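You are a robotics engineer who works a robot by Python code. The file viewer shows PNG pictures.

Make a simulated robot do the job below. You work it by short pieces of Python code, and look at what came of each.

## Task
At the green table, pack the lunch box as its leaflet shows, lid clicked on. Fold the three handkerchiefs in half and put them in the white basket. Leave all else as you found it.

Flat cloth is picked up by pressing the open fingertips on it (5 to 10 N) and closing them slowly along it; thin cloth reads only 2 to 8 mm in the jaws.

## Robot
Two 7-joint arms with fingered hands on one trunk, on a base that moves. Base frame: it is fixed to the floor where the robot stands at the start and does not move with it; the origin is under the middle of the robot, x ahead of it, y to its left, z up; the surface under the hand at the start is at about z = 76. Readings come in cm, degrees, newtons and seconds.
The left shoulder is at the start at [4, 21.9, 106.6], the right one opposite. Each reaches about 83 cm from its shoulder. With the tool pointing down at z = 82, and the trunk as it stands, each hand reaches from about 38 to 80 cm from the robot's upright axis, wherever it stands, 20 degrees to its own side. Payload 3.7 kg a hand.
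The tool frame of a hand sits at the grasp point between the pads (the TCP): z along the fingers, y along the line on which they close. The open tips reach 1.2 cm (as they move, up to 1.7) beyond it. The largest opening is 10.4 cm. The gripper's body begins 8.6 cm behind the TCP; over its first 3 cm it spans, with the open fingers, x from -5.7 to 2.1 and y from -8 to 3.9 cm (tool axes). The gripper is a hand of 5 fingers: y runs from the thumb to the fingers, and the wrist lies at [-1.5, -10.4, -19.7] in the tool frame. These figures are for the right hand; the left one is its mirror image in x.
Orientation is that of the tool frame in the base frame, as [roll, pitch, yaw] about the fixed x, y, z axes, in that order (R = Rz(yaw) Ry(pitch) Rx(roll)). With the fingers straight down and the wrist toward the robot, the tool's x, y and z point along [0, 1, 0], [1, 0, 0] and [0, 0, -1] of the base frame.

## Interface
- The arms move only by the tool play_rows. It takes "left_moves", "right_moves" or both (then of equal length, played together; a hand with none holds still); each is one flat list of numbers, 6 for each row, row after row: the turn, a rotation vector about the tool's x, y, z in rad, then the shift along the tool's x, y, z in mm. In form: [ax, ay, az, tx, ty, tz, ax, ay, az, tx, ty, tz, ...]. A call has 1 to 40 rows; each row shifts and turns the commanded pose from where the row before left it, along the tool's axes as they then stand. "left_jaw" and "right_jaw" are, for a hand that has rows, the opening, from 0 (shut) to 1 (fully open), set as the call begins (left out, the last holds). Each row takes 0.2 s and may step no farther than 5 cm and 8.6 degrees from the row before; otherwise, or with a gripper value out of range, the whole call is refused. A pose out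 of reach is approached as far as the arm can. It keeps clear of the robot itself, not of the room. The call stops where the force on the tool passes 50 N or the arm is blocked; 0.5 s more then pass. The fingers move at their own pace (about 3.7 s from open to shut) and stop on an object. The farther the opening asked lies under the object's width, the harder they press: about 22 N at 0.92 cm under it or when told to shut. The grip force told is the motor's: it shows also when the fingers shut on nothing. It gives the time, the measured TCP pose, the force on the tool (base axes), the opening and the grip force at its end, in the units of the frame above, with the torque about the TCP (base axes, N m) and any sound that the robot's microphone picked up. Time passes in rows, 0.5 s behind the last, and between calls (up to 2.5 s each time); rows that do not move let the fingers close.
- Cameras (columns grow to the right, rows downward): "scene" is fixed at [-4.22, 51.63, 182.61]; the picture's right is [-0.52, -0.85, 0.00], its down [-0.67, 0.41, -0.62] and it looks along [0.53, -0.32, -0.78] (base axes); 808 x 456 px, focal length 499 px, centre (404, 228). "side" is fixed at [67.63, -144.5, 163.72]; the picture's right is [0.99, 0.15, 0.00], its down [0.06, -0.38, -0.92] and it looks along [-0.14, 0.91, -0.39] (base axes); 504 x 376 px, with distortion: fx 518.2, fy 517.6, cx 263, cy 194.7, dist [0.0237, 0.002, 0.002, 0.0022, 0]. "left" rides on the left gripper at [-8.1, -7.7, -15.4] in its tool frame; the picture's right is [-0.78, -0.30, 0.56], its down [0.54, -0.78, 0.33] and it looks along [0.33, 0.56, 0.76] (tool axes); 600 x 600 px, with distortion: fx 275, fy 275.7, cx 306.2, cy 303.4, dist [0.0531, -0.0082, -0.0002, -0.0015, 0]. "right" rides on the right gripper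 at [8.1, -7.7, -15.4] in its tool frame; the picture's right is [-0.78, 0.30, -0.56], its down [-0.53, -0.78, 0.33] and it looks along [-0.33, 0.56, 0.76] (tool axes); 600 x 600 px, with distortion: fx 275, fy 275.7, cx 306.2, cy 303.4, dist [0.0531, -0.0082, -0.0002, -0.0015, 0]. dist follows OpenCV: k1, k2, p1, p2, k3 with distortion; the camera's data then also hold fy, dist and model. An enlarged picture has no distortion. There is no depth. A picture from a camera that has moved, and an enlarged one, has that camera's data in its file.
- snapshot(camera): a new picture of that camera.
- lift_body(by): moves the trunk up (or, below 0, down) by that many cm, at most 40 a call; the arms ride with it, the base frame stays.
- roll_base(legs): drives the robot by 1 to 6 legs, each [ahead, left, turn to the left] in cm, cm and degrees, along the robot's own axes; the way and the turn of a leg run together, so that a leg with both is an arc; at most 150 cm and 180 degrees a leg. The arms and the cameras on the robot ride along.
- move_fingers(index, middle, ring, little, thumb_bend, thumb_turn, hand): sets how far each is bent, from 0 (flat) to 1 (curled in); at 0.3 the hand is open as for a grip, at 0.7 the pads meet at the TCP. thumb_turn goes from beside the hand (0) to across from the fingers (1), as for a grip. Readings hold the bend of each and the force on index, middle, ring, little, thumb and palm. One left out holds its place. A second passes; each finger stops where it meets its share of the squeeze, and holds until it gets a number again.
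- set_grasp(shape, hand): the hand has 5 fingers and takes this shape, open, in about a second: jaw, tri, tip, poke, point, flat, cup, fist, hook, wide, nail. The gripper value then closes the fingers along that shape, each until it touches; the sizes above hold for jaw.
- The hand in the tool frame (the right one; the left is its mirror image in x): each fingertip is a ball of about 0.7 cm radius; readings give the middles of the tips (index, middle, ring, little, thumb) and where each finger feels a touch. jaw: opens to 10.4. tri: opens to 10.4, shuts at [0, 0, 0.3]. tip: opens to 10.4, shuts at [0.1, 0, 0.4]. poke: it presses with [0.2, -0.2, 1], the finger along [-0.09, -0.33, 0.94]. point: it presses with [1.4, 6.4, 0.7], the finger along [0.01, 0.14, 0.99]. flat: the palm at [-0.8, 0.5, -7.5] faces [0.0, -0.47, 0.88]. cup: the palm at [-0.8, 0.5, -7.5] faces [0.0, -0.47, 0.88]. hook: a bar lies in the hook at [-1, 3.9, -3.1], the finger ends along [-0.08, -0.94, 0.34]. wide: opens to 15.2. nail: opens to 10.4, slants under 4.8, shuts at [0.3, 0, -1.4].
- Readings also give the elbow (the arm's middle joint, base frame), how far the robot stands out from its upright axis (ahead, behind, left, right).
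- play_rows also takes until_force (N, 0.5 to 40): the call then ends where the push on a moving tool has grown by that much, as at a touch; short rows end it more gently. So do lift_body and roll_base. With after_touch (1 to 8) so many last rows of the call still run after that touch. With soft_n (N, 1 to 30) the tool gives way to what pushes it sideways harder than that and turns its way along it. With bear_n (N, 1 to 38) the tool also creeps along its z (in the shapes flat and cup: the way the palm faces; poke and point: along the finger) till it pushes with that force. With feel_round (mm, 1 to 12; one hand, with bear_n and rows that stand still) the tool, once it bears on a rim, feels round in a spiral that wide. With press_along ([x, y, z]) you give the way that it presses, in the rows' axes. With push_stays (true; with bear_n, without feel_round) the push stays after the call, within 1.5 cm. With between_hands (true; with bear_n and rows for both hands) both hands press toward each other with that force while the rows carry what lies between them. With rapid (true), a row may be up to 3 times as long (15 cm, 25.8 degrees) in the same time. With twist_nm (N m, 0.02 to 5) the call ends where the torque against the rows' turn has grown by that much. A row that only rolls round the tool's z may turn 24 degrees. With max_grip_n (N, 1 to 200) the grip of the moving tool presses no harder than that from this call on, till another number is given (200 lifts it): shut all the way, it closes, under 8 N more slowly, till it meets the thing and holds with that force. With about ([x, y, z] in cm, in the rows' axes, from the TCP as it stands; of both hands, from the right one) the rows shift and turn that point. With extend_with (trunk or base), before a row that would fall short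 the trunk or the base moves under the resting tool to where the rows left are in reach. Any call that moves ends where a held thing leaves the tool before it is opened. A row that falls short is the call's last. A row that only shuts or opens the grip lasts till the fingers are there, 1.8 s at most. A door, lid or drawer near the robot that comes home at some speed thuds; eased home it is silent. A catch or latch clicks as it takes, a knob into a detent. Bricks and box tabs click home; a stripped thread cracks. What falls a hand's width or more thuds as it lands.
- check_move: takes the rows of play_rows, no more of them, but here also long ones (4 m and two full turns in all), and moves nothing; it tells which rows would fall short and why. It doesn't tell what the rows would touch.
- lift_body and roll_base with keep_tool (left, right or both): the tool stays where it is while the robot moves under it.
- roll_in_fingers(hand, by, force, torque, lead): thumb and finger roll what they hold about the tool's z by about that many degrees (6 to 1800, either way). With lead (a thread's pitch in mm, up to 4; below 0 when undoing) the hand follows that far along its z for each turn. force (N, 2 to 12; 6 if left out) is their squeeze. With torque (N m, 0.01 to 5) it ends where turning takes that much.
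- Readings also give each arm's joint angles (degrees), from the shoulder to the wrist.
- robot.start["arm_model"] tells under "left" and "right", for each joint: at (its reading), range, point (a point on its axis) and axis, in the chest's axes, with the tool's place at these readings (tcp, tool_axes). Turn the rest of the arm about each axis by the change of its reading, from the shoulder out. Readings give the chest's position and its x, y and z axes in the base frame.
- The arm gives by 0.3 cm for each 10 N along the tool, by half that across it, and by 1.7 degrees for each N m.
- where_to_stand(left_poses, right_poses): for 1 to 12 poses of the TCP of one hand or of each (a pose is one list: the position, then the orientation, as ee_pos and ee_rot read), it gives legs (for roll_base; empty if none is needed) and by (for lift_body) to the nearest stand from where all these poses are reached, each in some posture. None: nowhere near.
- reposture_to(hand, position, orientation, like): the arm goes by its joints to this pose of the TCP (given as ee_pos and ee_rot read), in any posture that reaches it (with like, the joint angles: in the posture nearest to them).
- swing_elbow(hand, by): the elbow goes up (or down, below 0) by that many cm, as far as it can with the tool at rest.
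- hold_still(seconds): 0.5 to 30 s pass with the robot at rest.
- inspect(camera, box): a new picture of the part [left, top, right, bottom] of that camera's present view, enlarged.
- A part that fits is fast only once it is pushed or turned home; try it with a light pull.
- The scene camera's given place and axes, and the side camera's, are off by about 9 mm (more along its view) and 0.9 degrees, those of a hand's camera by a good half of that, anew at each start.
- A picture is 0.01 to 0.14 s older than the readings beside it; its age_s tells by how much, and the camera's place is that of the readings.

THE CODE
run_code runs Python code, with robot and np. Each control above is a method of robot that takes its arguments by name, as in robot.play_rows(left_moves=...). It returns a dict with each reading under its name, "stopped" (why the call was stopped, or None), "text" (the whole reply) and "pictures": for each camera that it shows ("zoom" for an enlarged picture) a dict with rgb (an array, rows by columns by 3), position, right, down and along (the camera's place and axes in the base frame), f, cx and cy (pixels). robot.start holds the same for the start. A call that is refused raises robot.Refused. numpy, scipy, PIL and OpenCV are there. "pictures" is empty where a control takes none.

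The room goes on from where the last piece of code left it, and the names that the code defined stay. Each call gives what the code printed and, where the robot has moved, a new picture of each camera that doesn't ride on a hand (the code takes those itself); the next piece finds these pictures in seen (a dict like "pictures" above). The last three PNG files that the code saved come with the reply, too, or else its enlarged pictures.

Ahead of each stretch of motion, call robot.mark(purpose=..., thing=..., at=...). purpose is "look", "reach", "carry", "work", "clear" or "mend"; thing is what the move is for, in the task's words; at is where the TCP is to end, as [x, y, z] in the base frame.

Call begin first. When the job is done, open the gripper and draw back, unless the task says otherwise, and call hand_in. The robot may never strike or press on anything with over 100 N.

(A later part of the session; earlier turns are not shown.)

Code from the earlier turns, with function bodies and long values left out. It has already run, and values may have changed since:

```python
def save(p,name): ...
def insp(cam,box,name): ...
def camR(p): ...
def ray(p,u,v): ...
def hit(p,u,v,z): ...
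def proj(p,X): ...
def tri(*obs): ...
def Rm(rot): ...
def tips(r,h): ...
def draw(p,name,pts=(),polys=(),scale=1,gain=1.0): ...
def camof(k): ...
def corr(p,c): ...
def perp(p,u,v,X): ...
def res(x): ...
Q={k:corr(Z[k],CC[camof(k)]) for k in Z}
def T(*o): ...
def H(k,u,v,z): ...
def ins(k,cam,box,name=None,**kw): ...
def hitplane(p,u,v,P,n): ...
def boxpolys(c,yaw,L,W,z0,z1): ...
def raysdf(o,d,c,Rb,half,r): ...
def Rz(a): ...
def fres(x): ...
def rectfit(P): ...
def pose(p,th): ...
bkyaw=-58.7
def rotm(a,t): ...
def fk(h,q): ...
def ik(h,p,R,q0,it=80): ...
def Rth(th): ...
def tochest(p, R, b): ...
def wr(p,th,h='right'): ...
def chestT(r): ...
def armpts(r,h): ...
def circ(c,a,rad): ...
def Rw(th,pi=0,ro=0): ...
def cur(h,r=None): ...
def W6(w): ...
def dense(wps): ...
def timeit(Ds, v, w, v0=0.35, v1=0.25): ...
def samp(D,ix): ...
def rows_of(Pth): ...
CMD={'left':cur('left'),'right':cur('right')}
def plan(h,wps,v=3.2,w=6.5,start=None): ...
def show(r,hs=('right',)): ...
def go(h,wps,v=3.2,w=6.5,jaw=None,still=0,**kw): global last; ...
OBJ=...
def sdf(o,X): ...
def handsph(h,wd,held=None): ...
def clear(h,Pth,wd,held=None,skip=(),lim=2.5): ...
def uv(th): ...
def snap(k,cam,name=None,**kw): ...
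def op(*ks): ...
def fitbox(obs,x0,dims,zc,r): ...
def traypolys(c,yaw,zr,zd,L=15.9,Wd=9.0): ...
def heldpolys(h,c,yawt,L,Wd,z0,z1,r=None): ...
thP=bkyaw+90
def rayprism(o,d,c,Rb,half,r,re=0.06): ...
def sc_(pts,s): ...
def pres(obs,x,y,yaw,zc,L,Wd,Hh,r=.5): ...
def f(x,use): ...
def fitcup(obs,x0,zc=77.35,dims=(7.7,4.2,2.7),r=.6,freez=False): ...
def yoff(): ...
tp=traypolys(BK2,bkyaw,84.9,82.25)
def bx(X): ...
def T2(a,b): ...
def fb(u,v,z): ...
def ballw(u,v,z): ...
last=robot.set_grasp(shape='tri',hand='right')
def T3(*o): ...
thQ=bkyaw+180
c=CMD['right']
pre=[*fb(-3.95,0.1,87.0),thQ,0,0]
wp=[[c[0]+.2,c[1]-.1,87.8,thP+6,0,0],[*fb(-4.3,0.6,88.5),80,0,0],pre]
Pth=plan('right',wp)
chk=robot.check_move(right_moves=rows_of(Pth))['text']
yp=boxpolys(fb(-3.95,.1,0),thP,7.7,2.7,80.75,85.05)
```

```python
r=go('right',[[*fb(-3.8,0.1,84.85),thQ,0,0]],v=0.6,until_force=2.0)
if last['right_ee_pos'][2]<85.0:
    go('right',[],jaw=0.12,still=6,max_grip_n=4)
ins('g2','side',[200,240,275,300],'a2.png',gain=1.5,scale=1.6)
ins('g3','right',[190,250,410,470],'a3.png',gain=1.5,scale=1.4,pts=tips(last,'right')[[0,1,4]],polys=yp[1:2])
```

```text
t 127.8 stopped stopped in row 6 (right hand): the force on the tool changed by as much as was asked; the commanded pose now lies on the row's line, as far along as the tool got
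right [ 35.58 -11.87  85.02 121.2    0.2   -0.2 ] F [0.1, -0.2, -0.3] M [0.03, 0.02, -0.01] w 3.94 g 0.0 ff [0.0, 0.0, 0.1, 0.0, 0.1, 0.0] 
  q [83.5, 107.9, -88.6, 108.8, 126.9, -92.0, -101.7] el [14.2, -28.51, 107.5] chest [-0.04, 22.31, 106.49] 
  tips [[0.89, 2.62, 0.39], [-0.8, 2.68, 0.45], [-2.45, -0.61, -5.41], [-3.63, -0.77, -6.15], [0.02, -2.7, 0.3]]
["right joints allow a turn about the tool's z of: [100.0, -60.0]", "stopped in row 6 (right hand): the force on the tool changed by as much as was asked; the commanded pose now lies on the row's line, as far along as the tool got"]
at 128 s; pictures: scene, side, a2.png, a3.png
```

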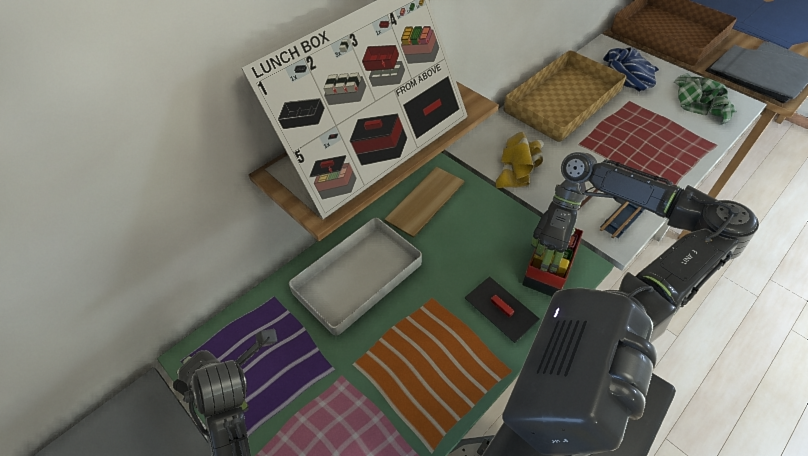

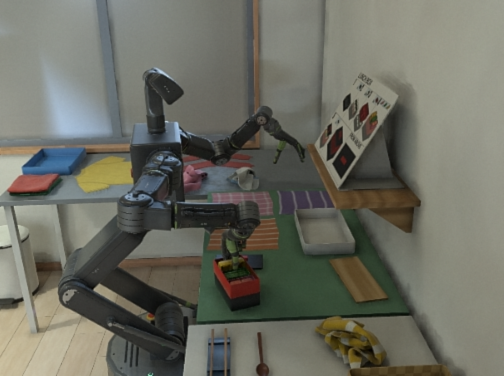

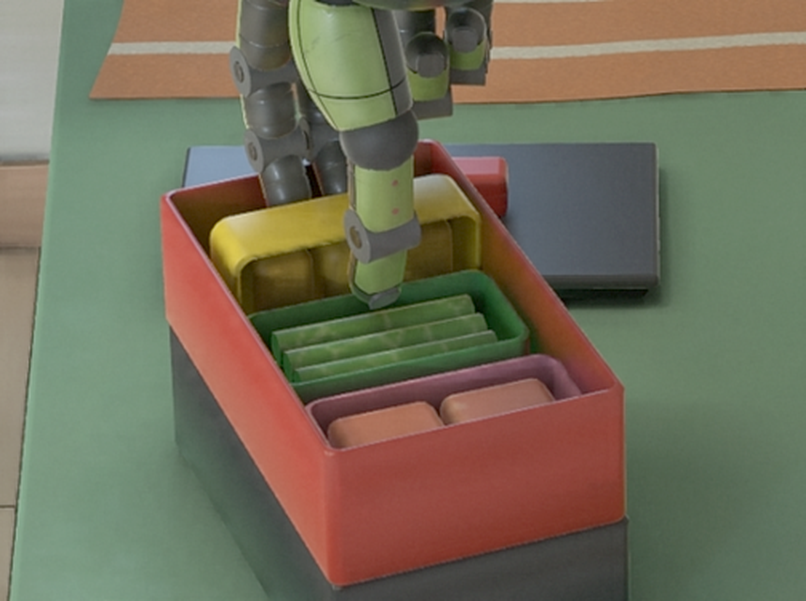

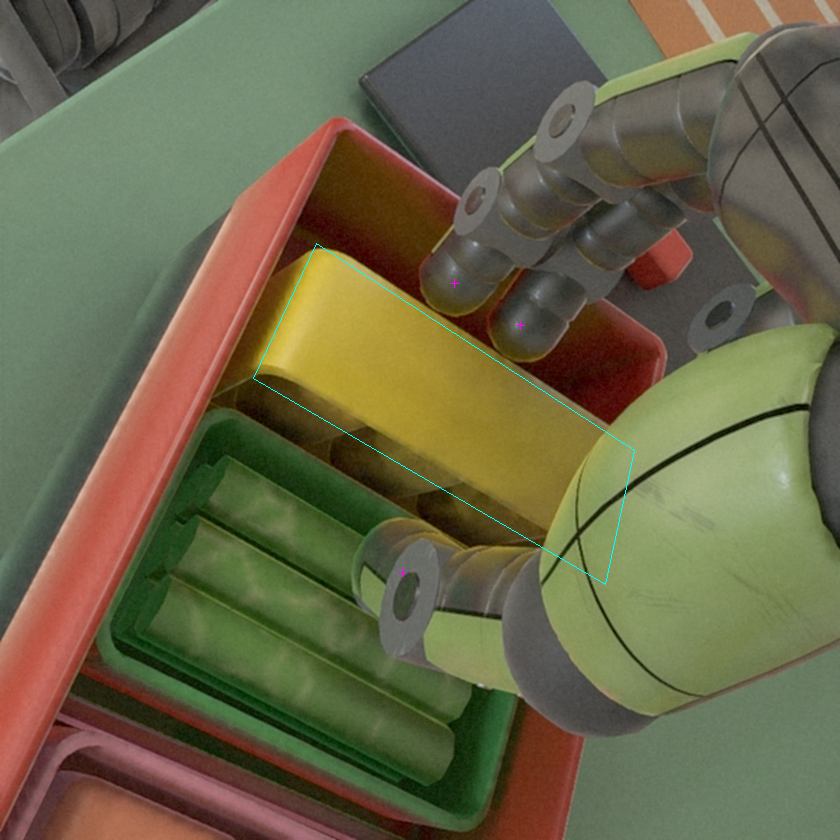

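```python
go('right',[],jaw=0.12,still=6,max_grip_n=4)
ins('g2','side',[200,240,275,300],'a2.png',gain=1.5,scale=1.6)
ins('g3','right',[190,250,410,470],'a3.png',gain=1.5,scale=1.4,pts=tips(last,'right')[[0,1,4]],polys=yp[1:2])
```

```text
t 129.6 stopped None
right [ 35.55 -11.83  85.12 121.2    0.2   -0.2 ] F [-0.6, 0.8, 1.0] M [0.04, -0.01, -0.02] w 1.95 g 3.2 ff [2.7, 2.9, 0.0, 0.0, 4.4, 0.0] 
  q [83.5, 107.9, -88.5, 108.8, 126.9, -92.1, -101.6] el [14.2, -28.51, 107.5] chest [-0.06, 22.33, 106.49] 
  tips [[0.79, 1.76, 0.42], [-0.76, 1.76, 0.41], [-2.5, -0.58, -6.22], [-3.47, -0.74, -6.8], [0.01, -1.92, 0.27]]
["right joints allow a turn about the tool's z of: [100.0, -60.0]"]
at 130 s; pictures: scene, side, a2.png, a3.png
```

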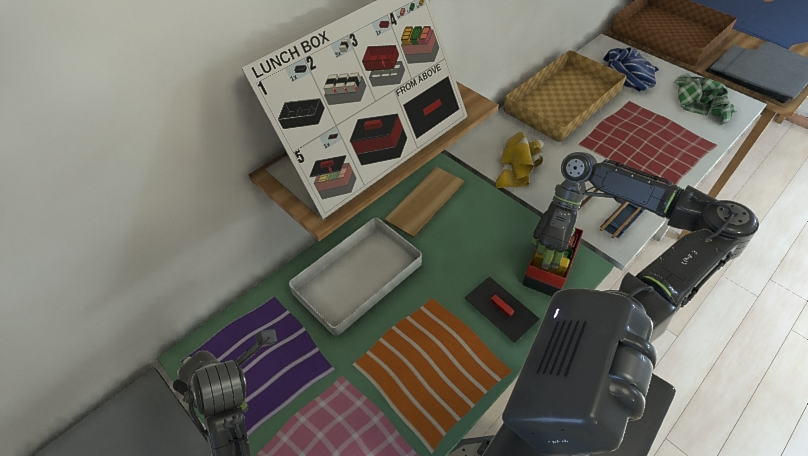

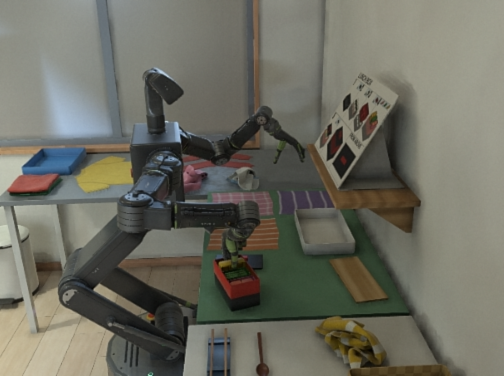

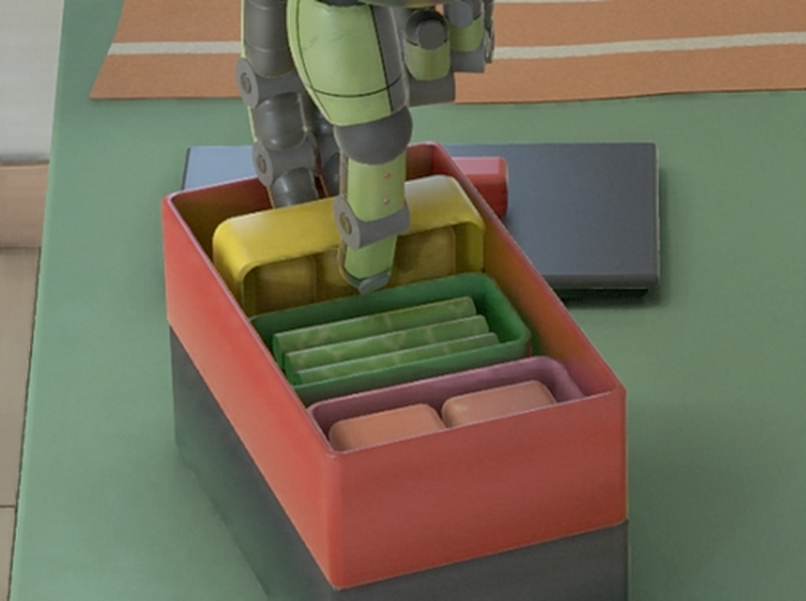

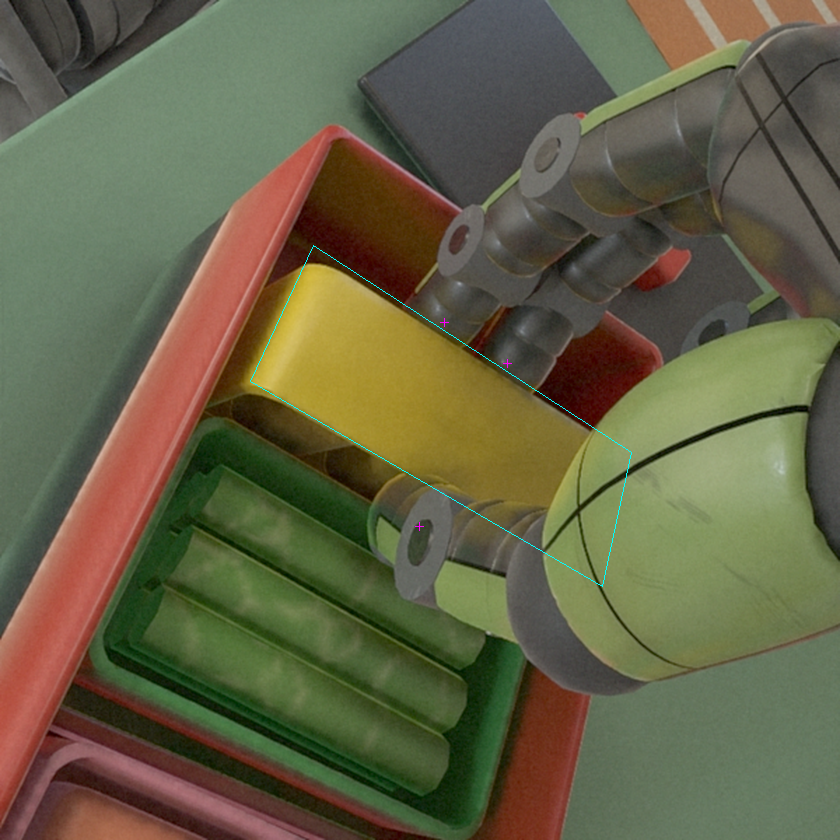

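```python
c=CMD['right']; OBJ.pop('yellow',None)
spot=np.array([51.0,-4.0]); thS=104
dn=[*spot,80.6,thS,-48,0]
wp=[[c[0],c[1],88.5,thQ,0,0],[c[0]+1.2,c[1]+.6,91,thQ-1,-2,0],[45.5,-6.5,90,111,-20,0],[50.3,-4.3,84.5,105,-42,0],dn]
Pth=plan('right',wp,v=2.2,w=5); clear('right',Pth[4:],2.7,held=(3.85,1.35,0,4.35))
print(robot.check_move(right_moves=rows_of(Pth))['text'])
```

```text
12 rows {'black': (1.2, 'sph21', 'row2.8'), 'table': (0.89, 'sph15', 'row12.8')}
every row is in reach
right fingertips at the last pose, as now bent (base frame): [[49.9, -3.3, 79.0], [51.5, -2.9, 79.0], [52.4, 0.7, 85.1], [53.4, 1.4, 85.6], [51.4, -5.4, 81.8]]
at 130 s; pictures: scene, side
```

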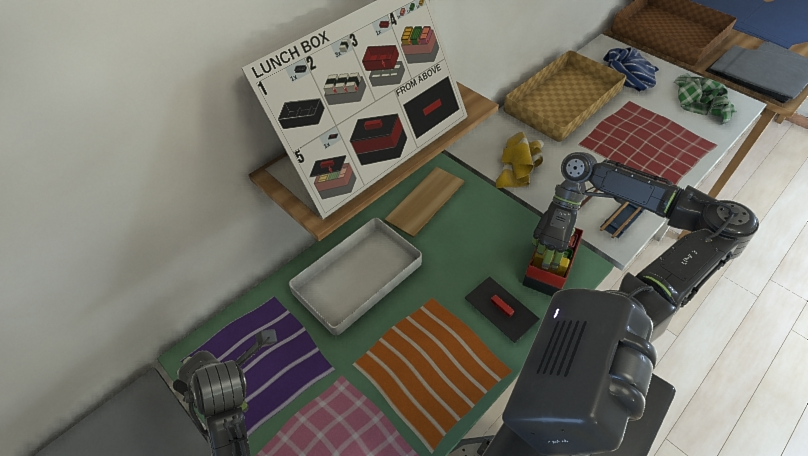

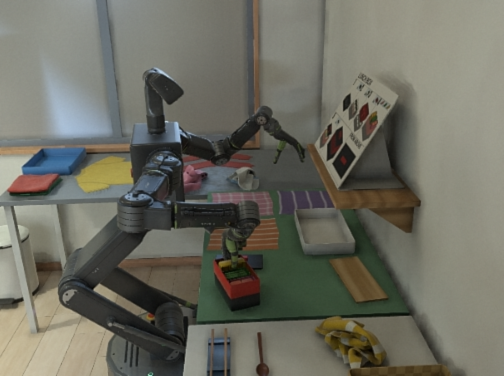

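```python
go('right',[[c[0],c[1],88.3,thQ,0,0]],v=1.2)
ins('g2','side',[200,240,275,300],'a2.png',gain=1.5,scale=1.6)
ins('g3','right',[190,250,410,470],'a3.png',gain=1.5)
```

```text
t 131.0 stopped None
right [ 35.58 -11.85  88.32 121.2   -0.     0.2 ] F [0.1, 0.1, -0.7] M [0.0, 0.02, 0.0] w 1.95 g 4.2 ff [2.2, 2.3, 0.1, 0.0, 4.6, 0.0] 
  q [84.6, 107.8, -83.1, 108.9, 128.7, -97.2, -97.5] el [14.2, -28.51, 107.5] chest [-0.04, 22.3, 106.49] 
  tips [[0.84, 1.73, 0.38], [-0.76, 1.76, 0.41], [-2.5, -0.58, -6.22], [-3.47, -0.74, -6.8], [0.01, -1.92, 0.27]]
["right joints allow a turn about the tool's z of: [110.0, -40.0]"]
at 131 s; pictures: scene, side, a2.png, a3.png
```

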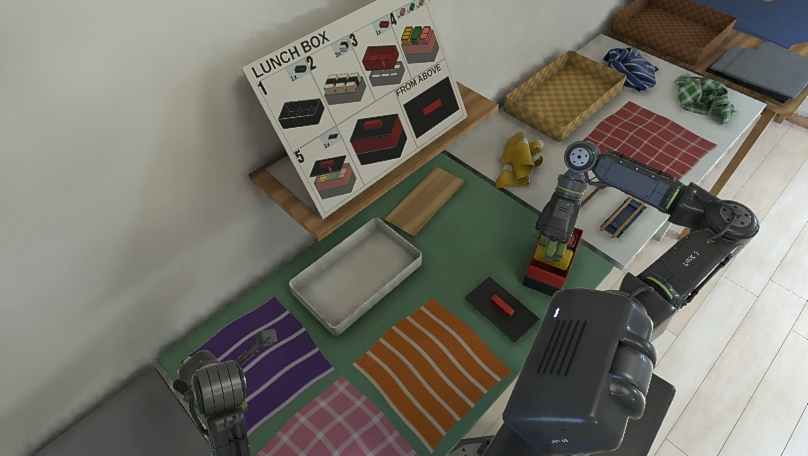

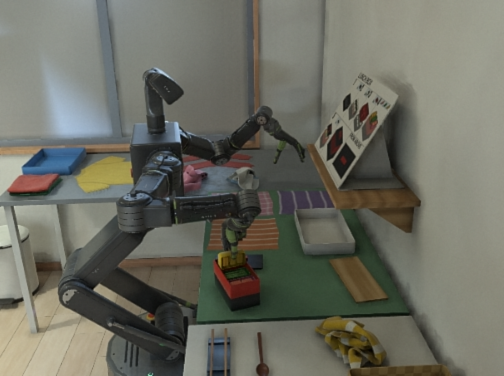

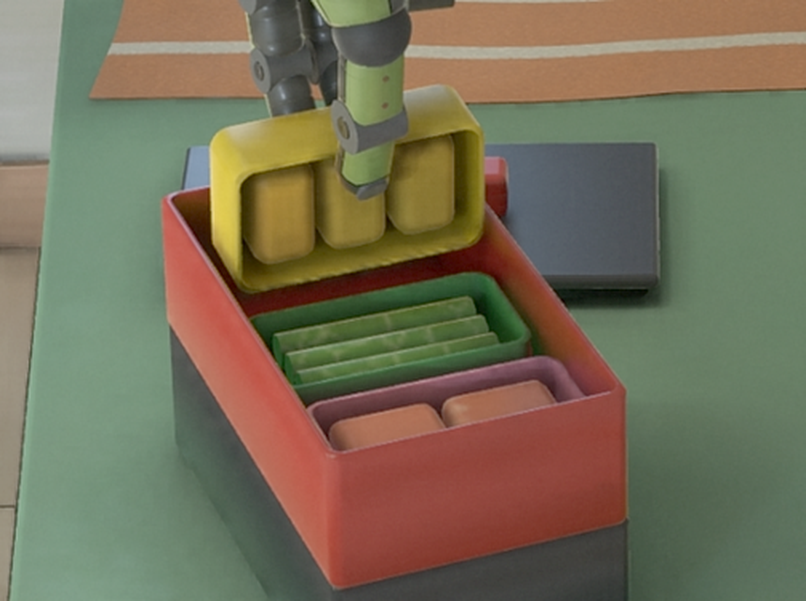

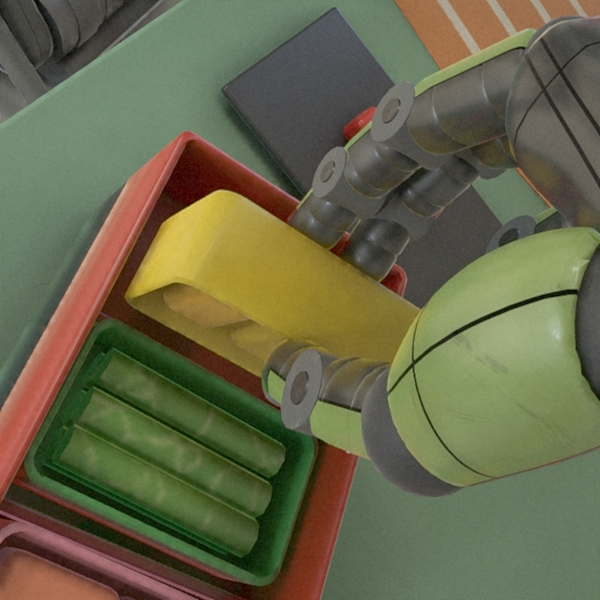

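```python
dn=[*spot,80.7,thS,-52,0]
wp=[[c[0]+1.2,c[1]+.6,91.2,thQ-1,-2,0],[45.5,-6.5,90.2,111,-18,0],[50.3,-4.3,84.5,105,-43,0],dn]
chk=robot.check_move(right_moves=rows_of(plan('right',wp,v=2.2,w=5)))['text']; assert chk.startswith('every row'),chk
go('right',wp,v=2.2,w=5)
hp=heldpolys('right',[0,-.08],0,7.7,2.7,0.05,4.35)
ins('g1','scene',[430,205,520,285],'a1.png',gain=1.5,polys=hp)
ins('g2','side',[255,240,330,300],'a2.png',gain=1.5,scale=1.6,polys=hp)
ins('g3','right',[190,250,410,470],'a3.png',gain=1.5,polys=hp)
```

```text
t 134.4 stopped None
right [ 50.94  -3.98  80.69 104.23 -52.2    0.16] F [-0.2, 0.3, -1.1] M [-0.07, -0.02, 0.01] w 1.83 g 4.8 ff [2.5, 2.2, 0.0, 0.1, 4.2, 0.1] 
  q [79.6, 67.4, -87.0, 107.6, 73.5, -95.9, -44.0] el [33.79, -19.0, 104.0] chest [0.07, 22.39, 106.35] 
  tips [[0.82, 1.8, 0.42], [-0.76, 1.84, 0.51], [-2.51, -0.66, -6.3], [-3.47, -0.74, -6.8], [0.01, -1.92, 0.27]]
["right joints allow a turn about the tool's z of: [100.0, -120.0]"]
at 134 s; pictures: scene, side, a1.png, a2.png, a3.png
```

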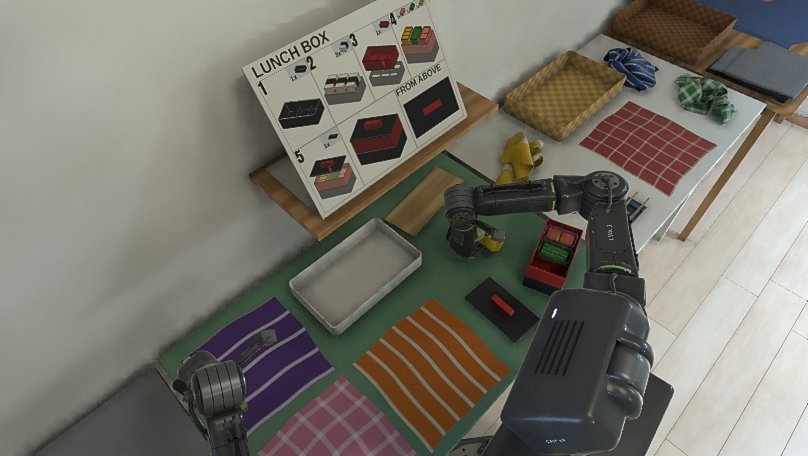

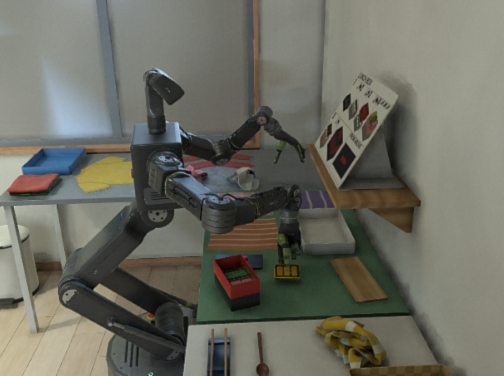

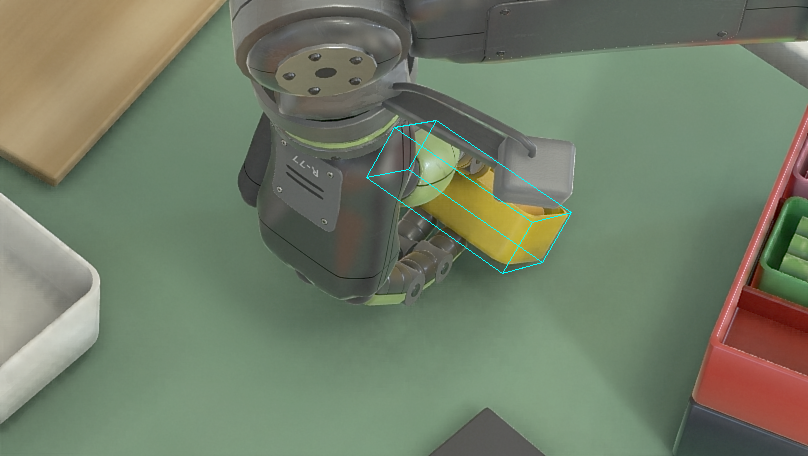

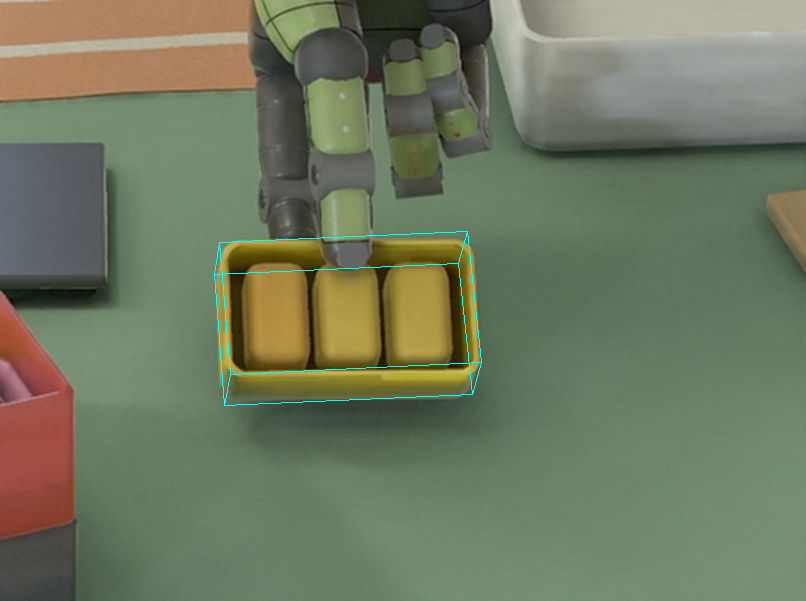

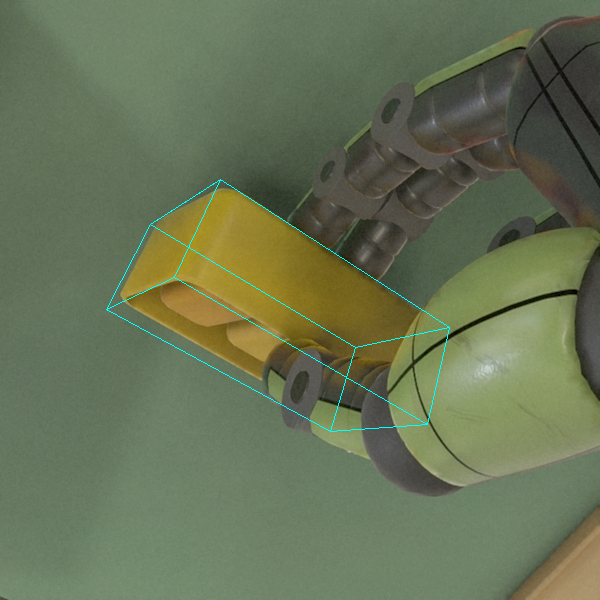

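```python
go('right',[[*spot,79.45,thS,-52,0]],v=0.4,until_force=1.5)
go('right',[],jaw=0.31,still=2)
c=CMD['right']; d=uv(thS)
go('right',[[*(c[:3]+1.6*d+[0,0,.35]),thS,-52,0],[*(c[:3]+3*d+[0,0,2.2]),thS,-48,0]],v=0.9)
ins('g1','scene',[430,205,520,285],'a1.png',gain=1.5)
ins('g2','side',[255,240,330,300],'a2.png',gain=1.5,scale=1.6)
ins('g3','right',[130,300,380,550],'a3.png',gain=1.5)
```

```text
t 135.9 stopped stopped in row 5 (right hand): the force on the tool changed by as much as was asked; the commanded pose now lies on the row's line, as far along as the tool got
right [ 50.99  -3.95  79.72 104.1  -52.2    0.  ] F [-0.3, 0.4, -0.5] M [-0.07, -0.02, 0.0] w 1.83 g 4.1 ff [2.4, 2.2, 0.0, 0.0, 4.6, 0.0] 
  q [78.4, 67.1, -87.3, 107.0, 72.7, -94.6, -43.9] el [33.8, -18.89, 103.59] chest [0.04, 22.39, 106.35] 
  tips [[0.82, 1.8, 0.42], [-0.76, 1.84, 0.51], [-2.51, -0.66, -6.3], [-3.47, -0.74, -6.8], [0.1, -1.91, 0.33]]
["right joints allow a turn about the tool's z of: [100.0, -120.0]", "stopped in row 5 (right hand): the force on the tool changed by as much as was asked; the commanded pose now lies on the row's line, as far along as the tool got"]
t 137.4 stopped None
right [ 51.    -3.97  79.7  104.1  -52.2    0.  ] F [-0.2, 0.2, -0.8] M [-0.07, -0.03, 0.0] w 3.04 g 0.0 ff [0.2, 0.1, 0.0, 0.0, 0.0, 0.0] 
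  q [78.4, 67.1, -87.3, 107.0, 72.7, -94.6, -44.0] el [33.8, -18.89, 103.59] chest [0.05, 22.39, 106.35] 
  tips [[0.85, 2.4, 0.43], [-0.8, 2.44, 0.44], [-2.52, -0.68, -5.65], [-3.75, -0.86, -6.23], [0.1, -2.41, 0.34]]
["right joints allow a turn about the tool's z of: [100.0, -120.0]"]
t 139.2 stopped None
right [ 50.29  -1.06  81.89 104.41 -48.     0.15] F [-0.1, 0.2, -0.9] M [-0.08, -0.03, 0.0] w 3.04 g 0.1 ff [0.0, 0.0, 0.1, 0.1, 0.0, 0.1] 
  q [80.1, 65.6, -84.1, 108.5, 77.7, -96.5, -42.0] el [34.4, -18.3, 104.0] chest [0.05, 22.38, 106.35] 
  tips [[0.85, 2.4, 0.43], [-0.8, 2.44, 0.44], [-2.52, -0.68, -5.65], [-3.71, -0.78, -6.22], [0.1, -2.41, 0.34]]
["right joints allow a turn about the tool's z of: [100.0, -120.0]"]
at 139 s; pictures: scene, side, a1.png, a2.png, a3.png
```

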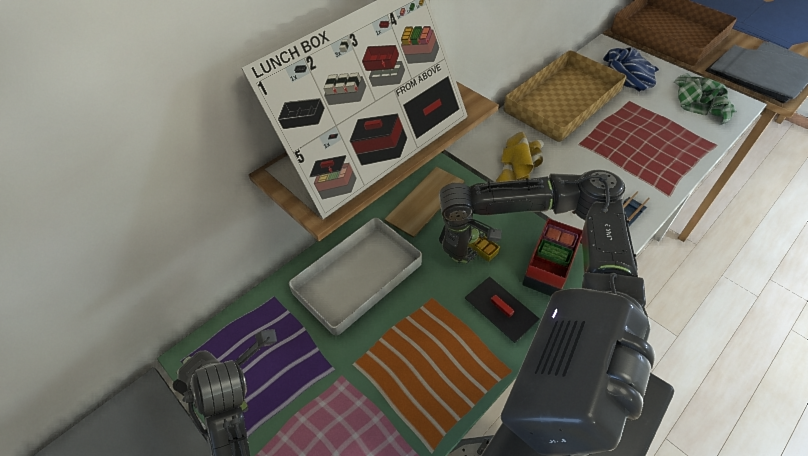

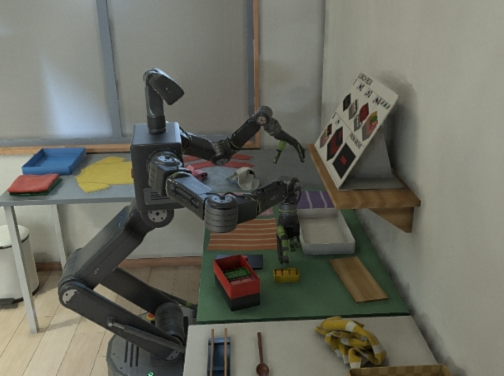

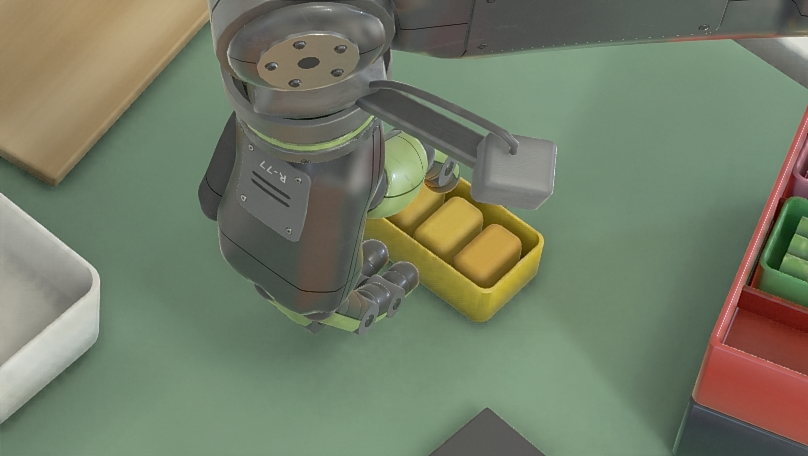

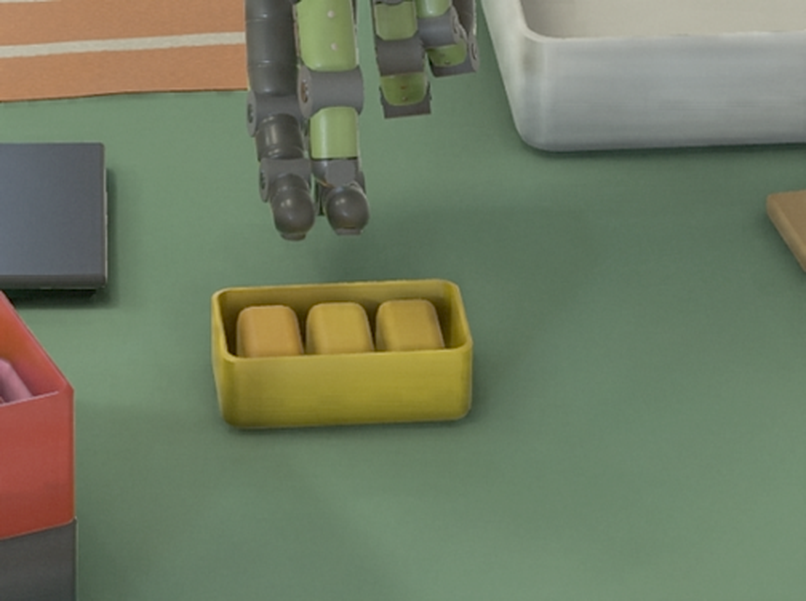

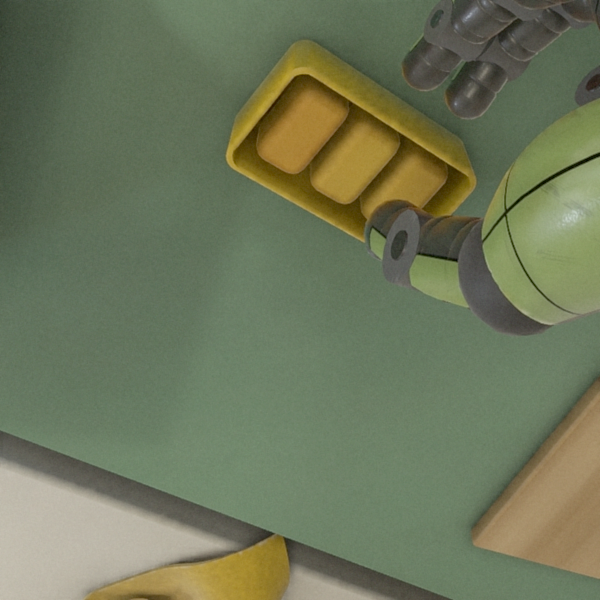

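```python
y1=fitcup({'g1':[(500,208),(545,255),(515,298),(450,302),(385,246)],'g2':sc_([(330,284),(473,380),(350,426),(213,340)],1.6),'g3':[(270,72),(240,115),(290,200),(350,233),(380,84),(440,121),(475,175)]},[51,-4.3,14],dims=(7.75,4.25,2.7))
ins('b1','scene',[515,212,595,298],'a1.png',gain=1.5,scale=1.5)
ins('b2','side',[208,250,268,312],'a2.png',gain=1.5,scale=2.2)
```

```text
[51.13 -4.41 17.54] [ 0.01  0.33  0.05 -0.17 -0.57 -0.07 -0.06 -0.   -0.02 -0.15 -0.13 -0.13 -0.02  0.1  -0.01  0.04]
at 139 s; pictures: a1.png, a2.png
```

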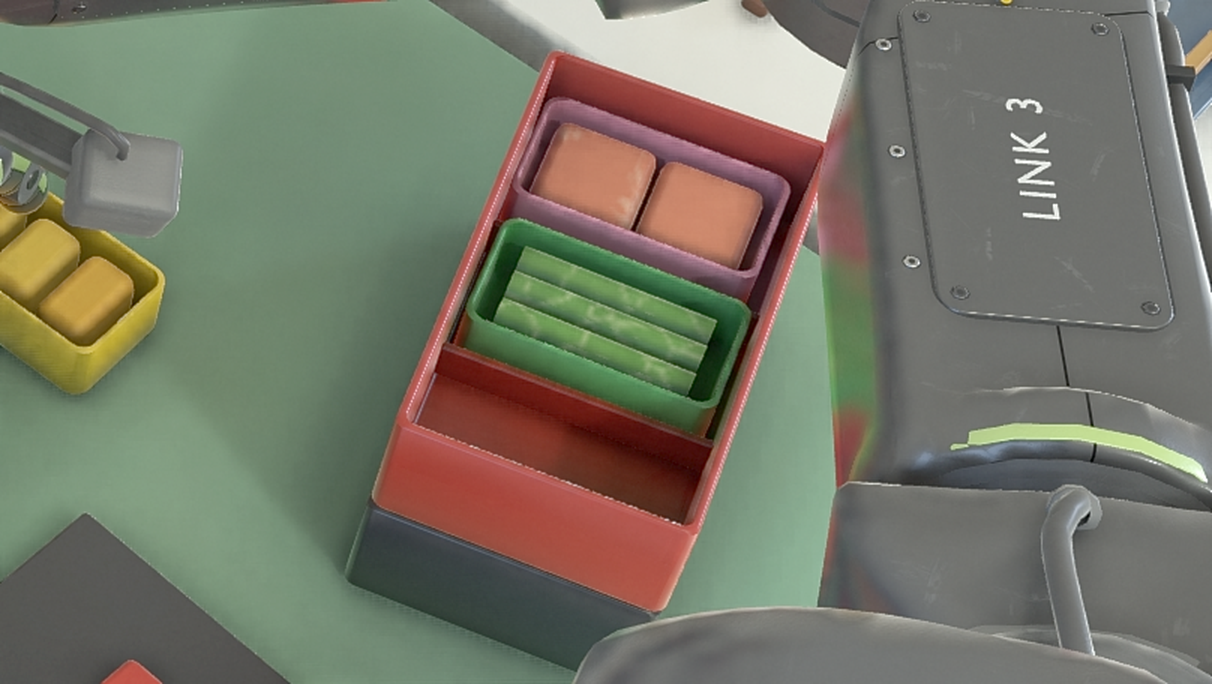

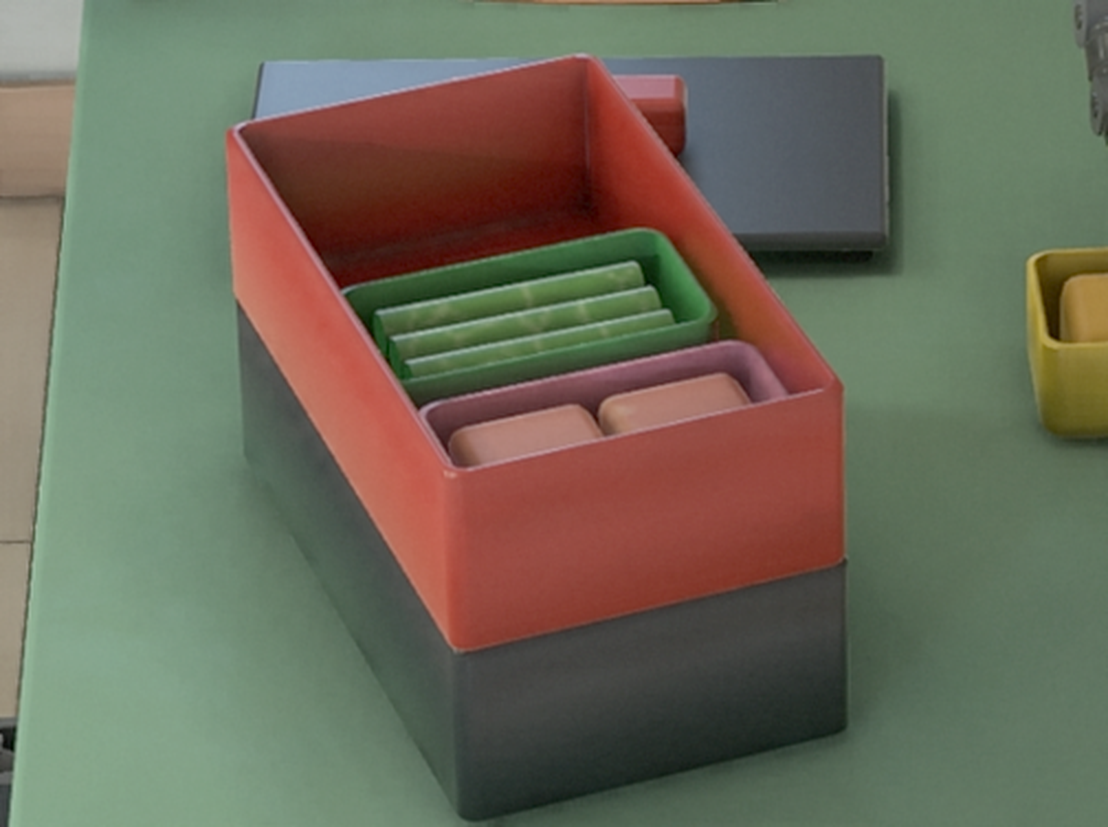

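```python
def Tb(a,b):
    X,e=tri((Q['b1'],*sc_([a],1.5)[0]),(Q['b2'],*sc_([b],2.2)[0])); return bx(X),e.max().round(2)
print(Tb((553,50),(843,388)),Tb((826,148),(446,477)),Tb((696,535),(227,128)),Tb((400,424),(592,54)))
print('inner',[bx(hit(Q['b1'],*sc_([p],1.5)[0],84.87)) for p in[(420,424),(680,524)]],'div',[bx(hit(Q['b1'],*sc_([p],1.5)[0],82.25)) for p in[(447,347),(710,446)]])
y1=fitcup({'g2':sc_([(330,284),(473,380),(350,426),(213,340)],1.6),'g3':[(270,72),(240,115),(290,200),(350,233),(380,84),(440,121),(475,175)]},[51,-4.3,14],dims=(7.75,4.25,2.7))
thY=y1[2]; gY=np.array([y1[0],y1[1],78.3]); OBJ['yellow']=(gY[:2],thY,7.8,4.25,76,78.7)
c=CMD['right']
wp=[[50.6,-2.2,83.6,85,-30,0],[51,-3.8,83.5,45,-8,0],[gY[0],gY[1],81.5,thY,0,0]]
Pth=plan('right',wp); clear('right',Pth,9.8)
chk=robot.check_move(right_moves=rows_of(Pth))['text']; assert chk.startswith('every row'),chk
robot.mark(purpose='mend',thing='yellow cup (grip it anew, upright)',at=list(map(float,gY)))
go('right',wp,jaw=0.97)
ins('h1','right',[170,220,430,480],'a1.png',polys=op('yellow'),pts=tips(last,'right'),gain=1.3,scale=1.4)
```

```text
(array([ 7.95,  4.33, 84.84]), np.float64(0.05)) (array([ 7.9 , -4.4 , 84.76]), np.float64(0.14)) (array([-7.64, -4.55, 84.78]), np.float64(0.02)) (array([-7.7 ,  4.22, 84.78]), np.float64(0.01))
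inner [array([-7.51,  3.71, 84.87]), array([-7.54, -4.02, 84.87])] div [array([-2.51,  3.97, 82.25]), array([-2.53, -4.16, 82.25])]
[51.15 -4.3  15.21] [-0.11 -0.06  0.05  0.06 -0.09 -0.13 -0.04  0.02  0.   -0.   -0.  ]
18 rows {'table': (0.54, 'sph1', 'row0.0'), 'yellow': (1.95, 'sph1', 'row18.8')}
t 143.0 stopped None
right [51.23 -4.39 81.49 15.3   0.1  -0.1 ] F [0.0, 0.0, -0.1] M [0.0, -0.02, 0.0] w 9.55 g 0.1 ff [0.0, 0.0, 0.1, 0.1, 0.0, 0.0] 
  q [67.3, 97.9, -80.0, 122.6, 61.3, -47.2, 41.8] el [19.82, -27.4, 107.71] chest [0.01, 22.32, 106.35] 
  tips [[0.81, 5.72, 0.22], [-0.85, 5.69, 0.41], [-2.52, -0.68, -5.65], [-3.71, -0.78, -6.22], [-0.01, -5.81, 0.22]]
["right joints allow a turn about the tool's z of: [130.0, -200.0]"]
at 143 s; pictures: scene, side, a1.png
```

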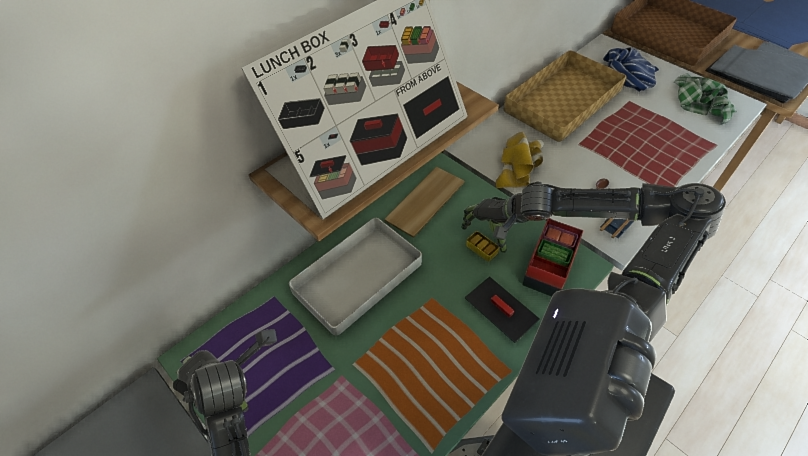

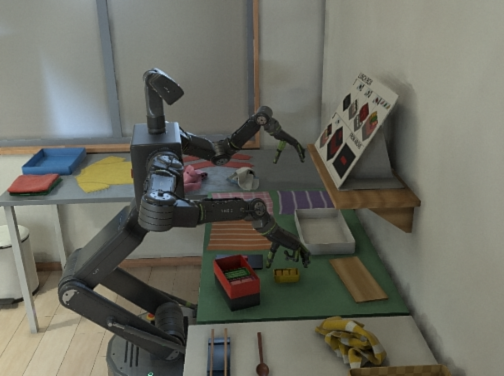

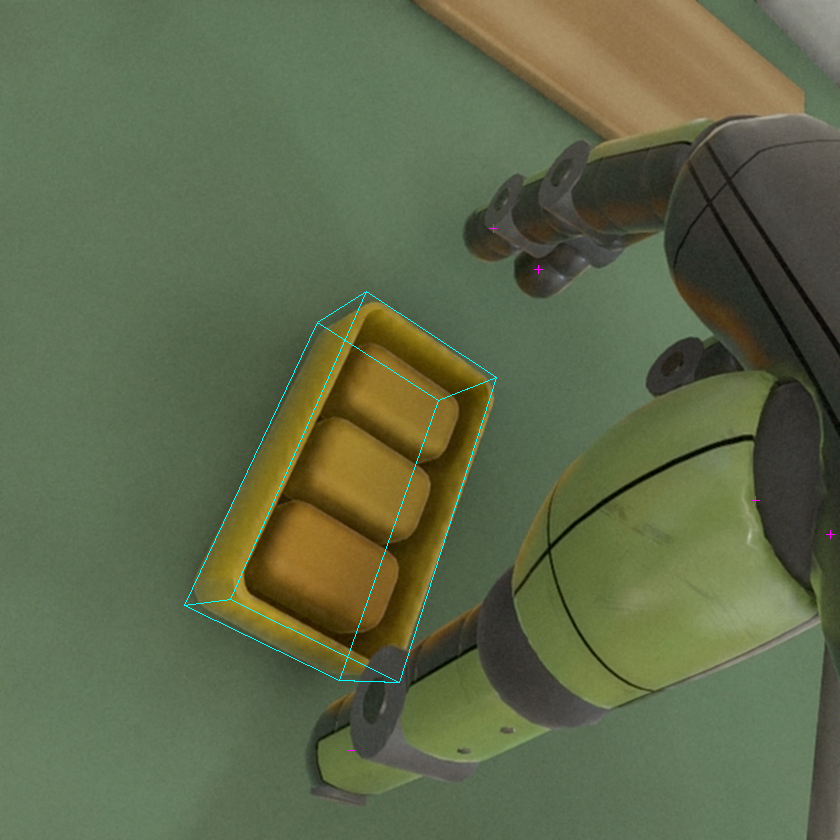

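```python
gY=np.array([51.02,-4.28,78.25]); thY=14.3
go('right',[[*gY,thY,0,0]],v=1,w=3)
go('right',[],jaw=0.62,still=6,max_grip_n=4)
if last['stopped']: go('right',[],jaw=0.62,still=4)
yo=yoff(); print(yo)
assert 7<last['right_width']<8.3 and last['right_finger forces'][4]>2.5
hov=[*fb(-5.08,0.08-yo,87.7),thP,0,0]
wp=[[gY[0]-.2,gY[1],82,thY,0,0],[48,-5.5,87.6,17,0,0],[40,-9.3,89,27,0,0],hov]
Pth=plan('right',wp,v=2.8,w=6); clear('right',Pth,7.7,held=(2.1,3.85,-.4,2.3),skip=('yellow',))
chk=robot.check_move(right_moves=rows_of(Pth))['text']; assert chk.startswith('every row'),chk
robot.mark(purpose='carry',thing='yellow cup into the red tray',at=[float(hov[0]),float(hov[1]),86.1])
go('right',wp,v=2.8,w=6)
ins('h1','right',[180,230,420,470],'a1.png',gain=1.5,scale=1.4)
ins('b1','scene',[520,228,590,290],'a2.png',gain=1.5,scale=1.5)
ins('b2','side',[208,243,258,283],'a3.png',gain=1.5,scale=2.2)
```

```text
t 144.3 stopped None
right [51.07 -4.34 78.22 14.3  -0.1   0.1 ] F [0.0, -0.1, 0.0] M [0.01, 0.0, 0.01] w 9.55 g 0.2 ff [0.0, 0.0, 0.0, 0.0, 0.1, 0.1] 
  q [64.2, 96.2, -83.5, 121.5, 54.2, -43.4, 47.8] el [20.71, -27.19, 107.3] chest [0.02, 22.32, 106.35] 
  tips [[0.81, 5.72, 0.22], [-0.85, 5.69, 0.41], [-2.52, -0.68, -5.65], [-3.71, -0.78, -6.22], [-0.01, -5.81, 0.22]]
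["right joints allow a turn about the tool's z of: [130.0, -200.0]"]
t 146.1 stopped None
right [51.07 -4.35 78.24 14.3  -0.1   0.1 ] F [0.2, -0.1, 0.0] M [0.0, 0.03, 0.01] w 7.66 g 3.6 ff [2.2, 0.7, 0.0, 0.1, 3.1, 0.0] 
  q [64.2, 96.3, -83.5, 121.6, 54.3, -43.4, 47.8] el [20.71, -27.19, 107.3] chest [0.02, 22.31, 106.35] 
  tips [[0.85, 4.4, 0.37], [-0.85, 4.47, 0.44], [-2.55, -0.62, -6.17], [-3.55, -0.72, -6.78], [0.04, -4.58, 0.26]]
["right joints allow a turn about the tool's z of: [130.0, -200.0]"]
-0.07249999999999979
11 rows {'table': (-0.05, 'sph13', 'row0.0'), 'black': (0.5, 'sph13', 'row11.8')}
t 149.5 stopped None
right [ 35.05 -10.87  87.65  31.4   -0.1    0.3 ] F [-0.2, -0.4, -0.5] M [0.04, -0.02, 0.01] w 7.35 g 3.7 ff [2.2, 0.9, 0.0, 0.0, 3.1, 0.1] 
  q [82.4, 136.2, -84.9, 137.1, 102.1, -49.7, -13.9] el [-1.01, -26.08, 109.5] chest [-0.1, 22.29, 106.39] 
  tips [[0.85, 4.4, 0.37], [-0.85, 4.47, 0.44], [-2.55, -0.62, -6.17], [-3.7, -0.68, -6.8], [0.04, -4.58, 0.26]]
["right joints allow a turn about the tool's z of: [10.0, -140.0]"]
at 149 s; pictures: scene, side, a1.png, a2.png, a3.png
```

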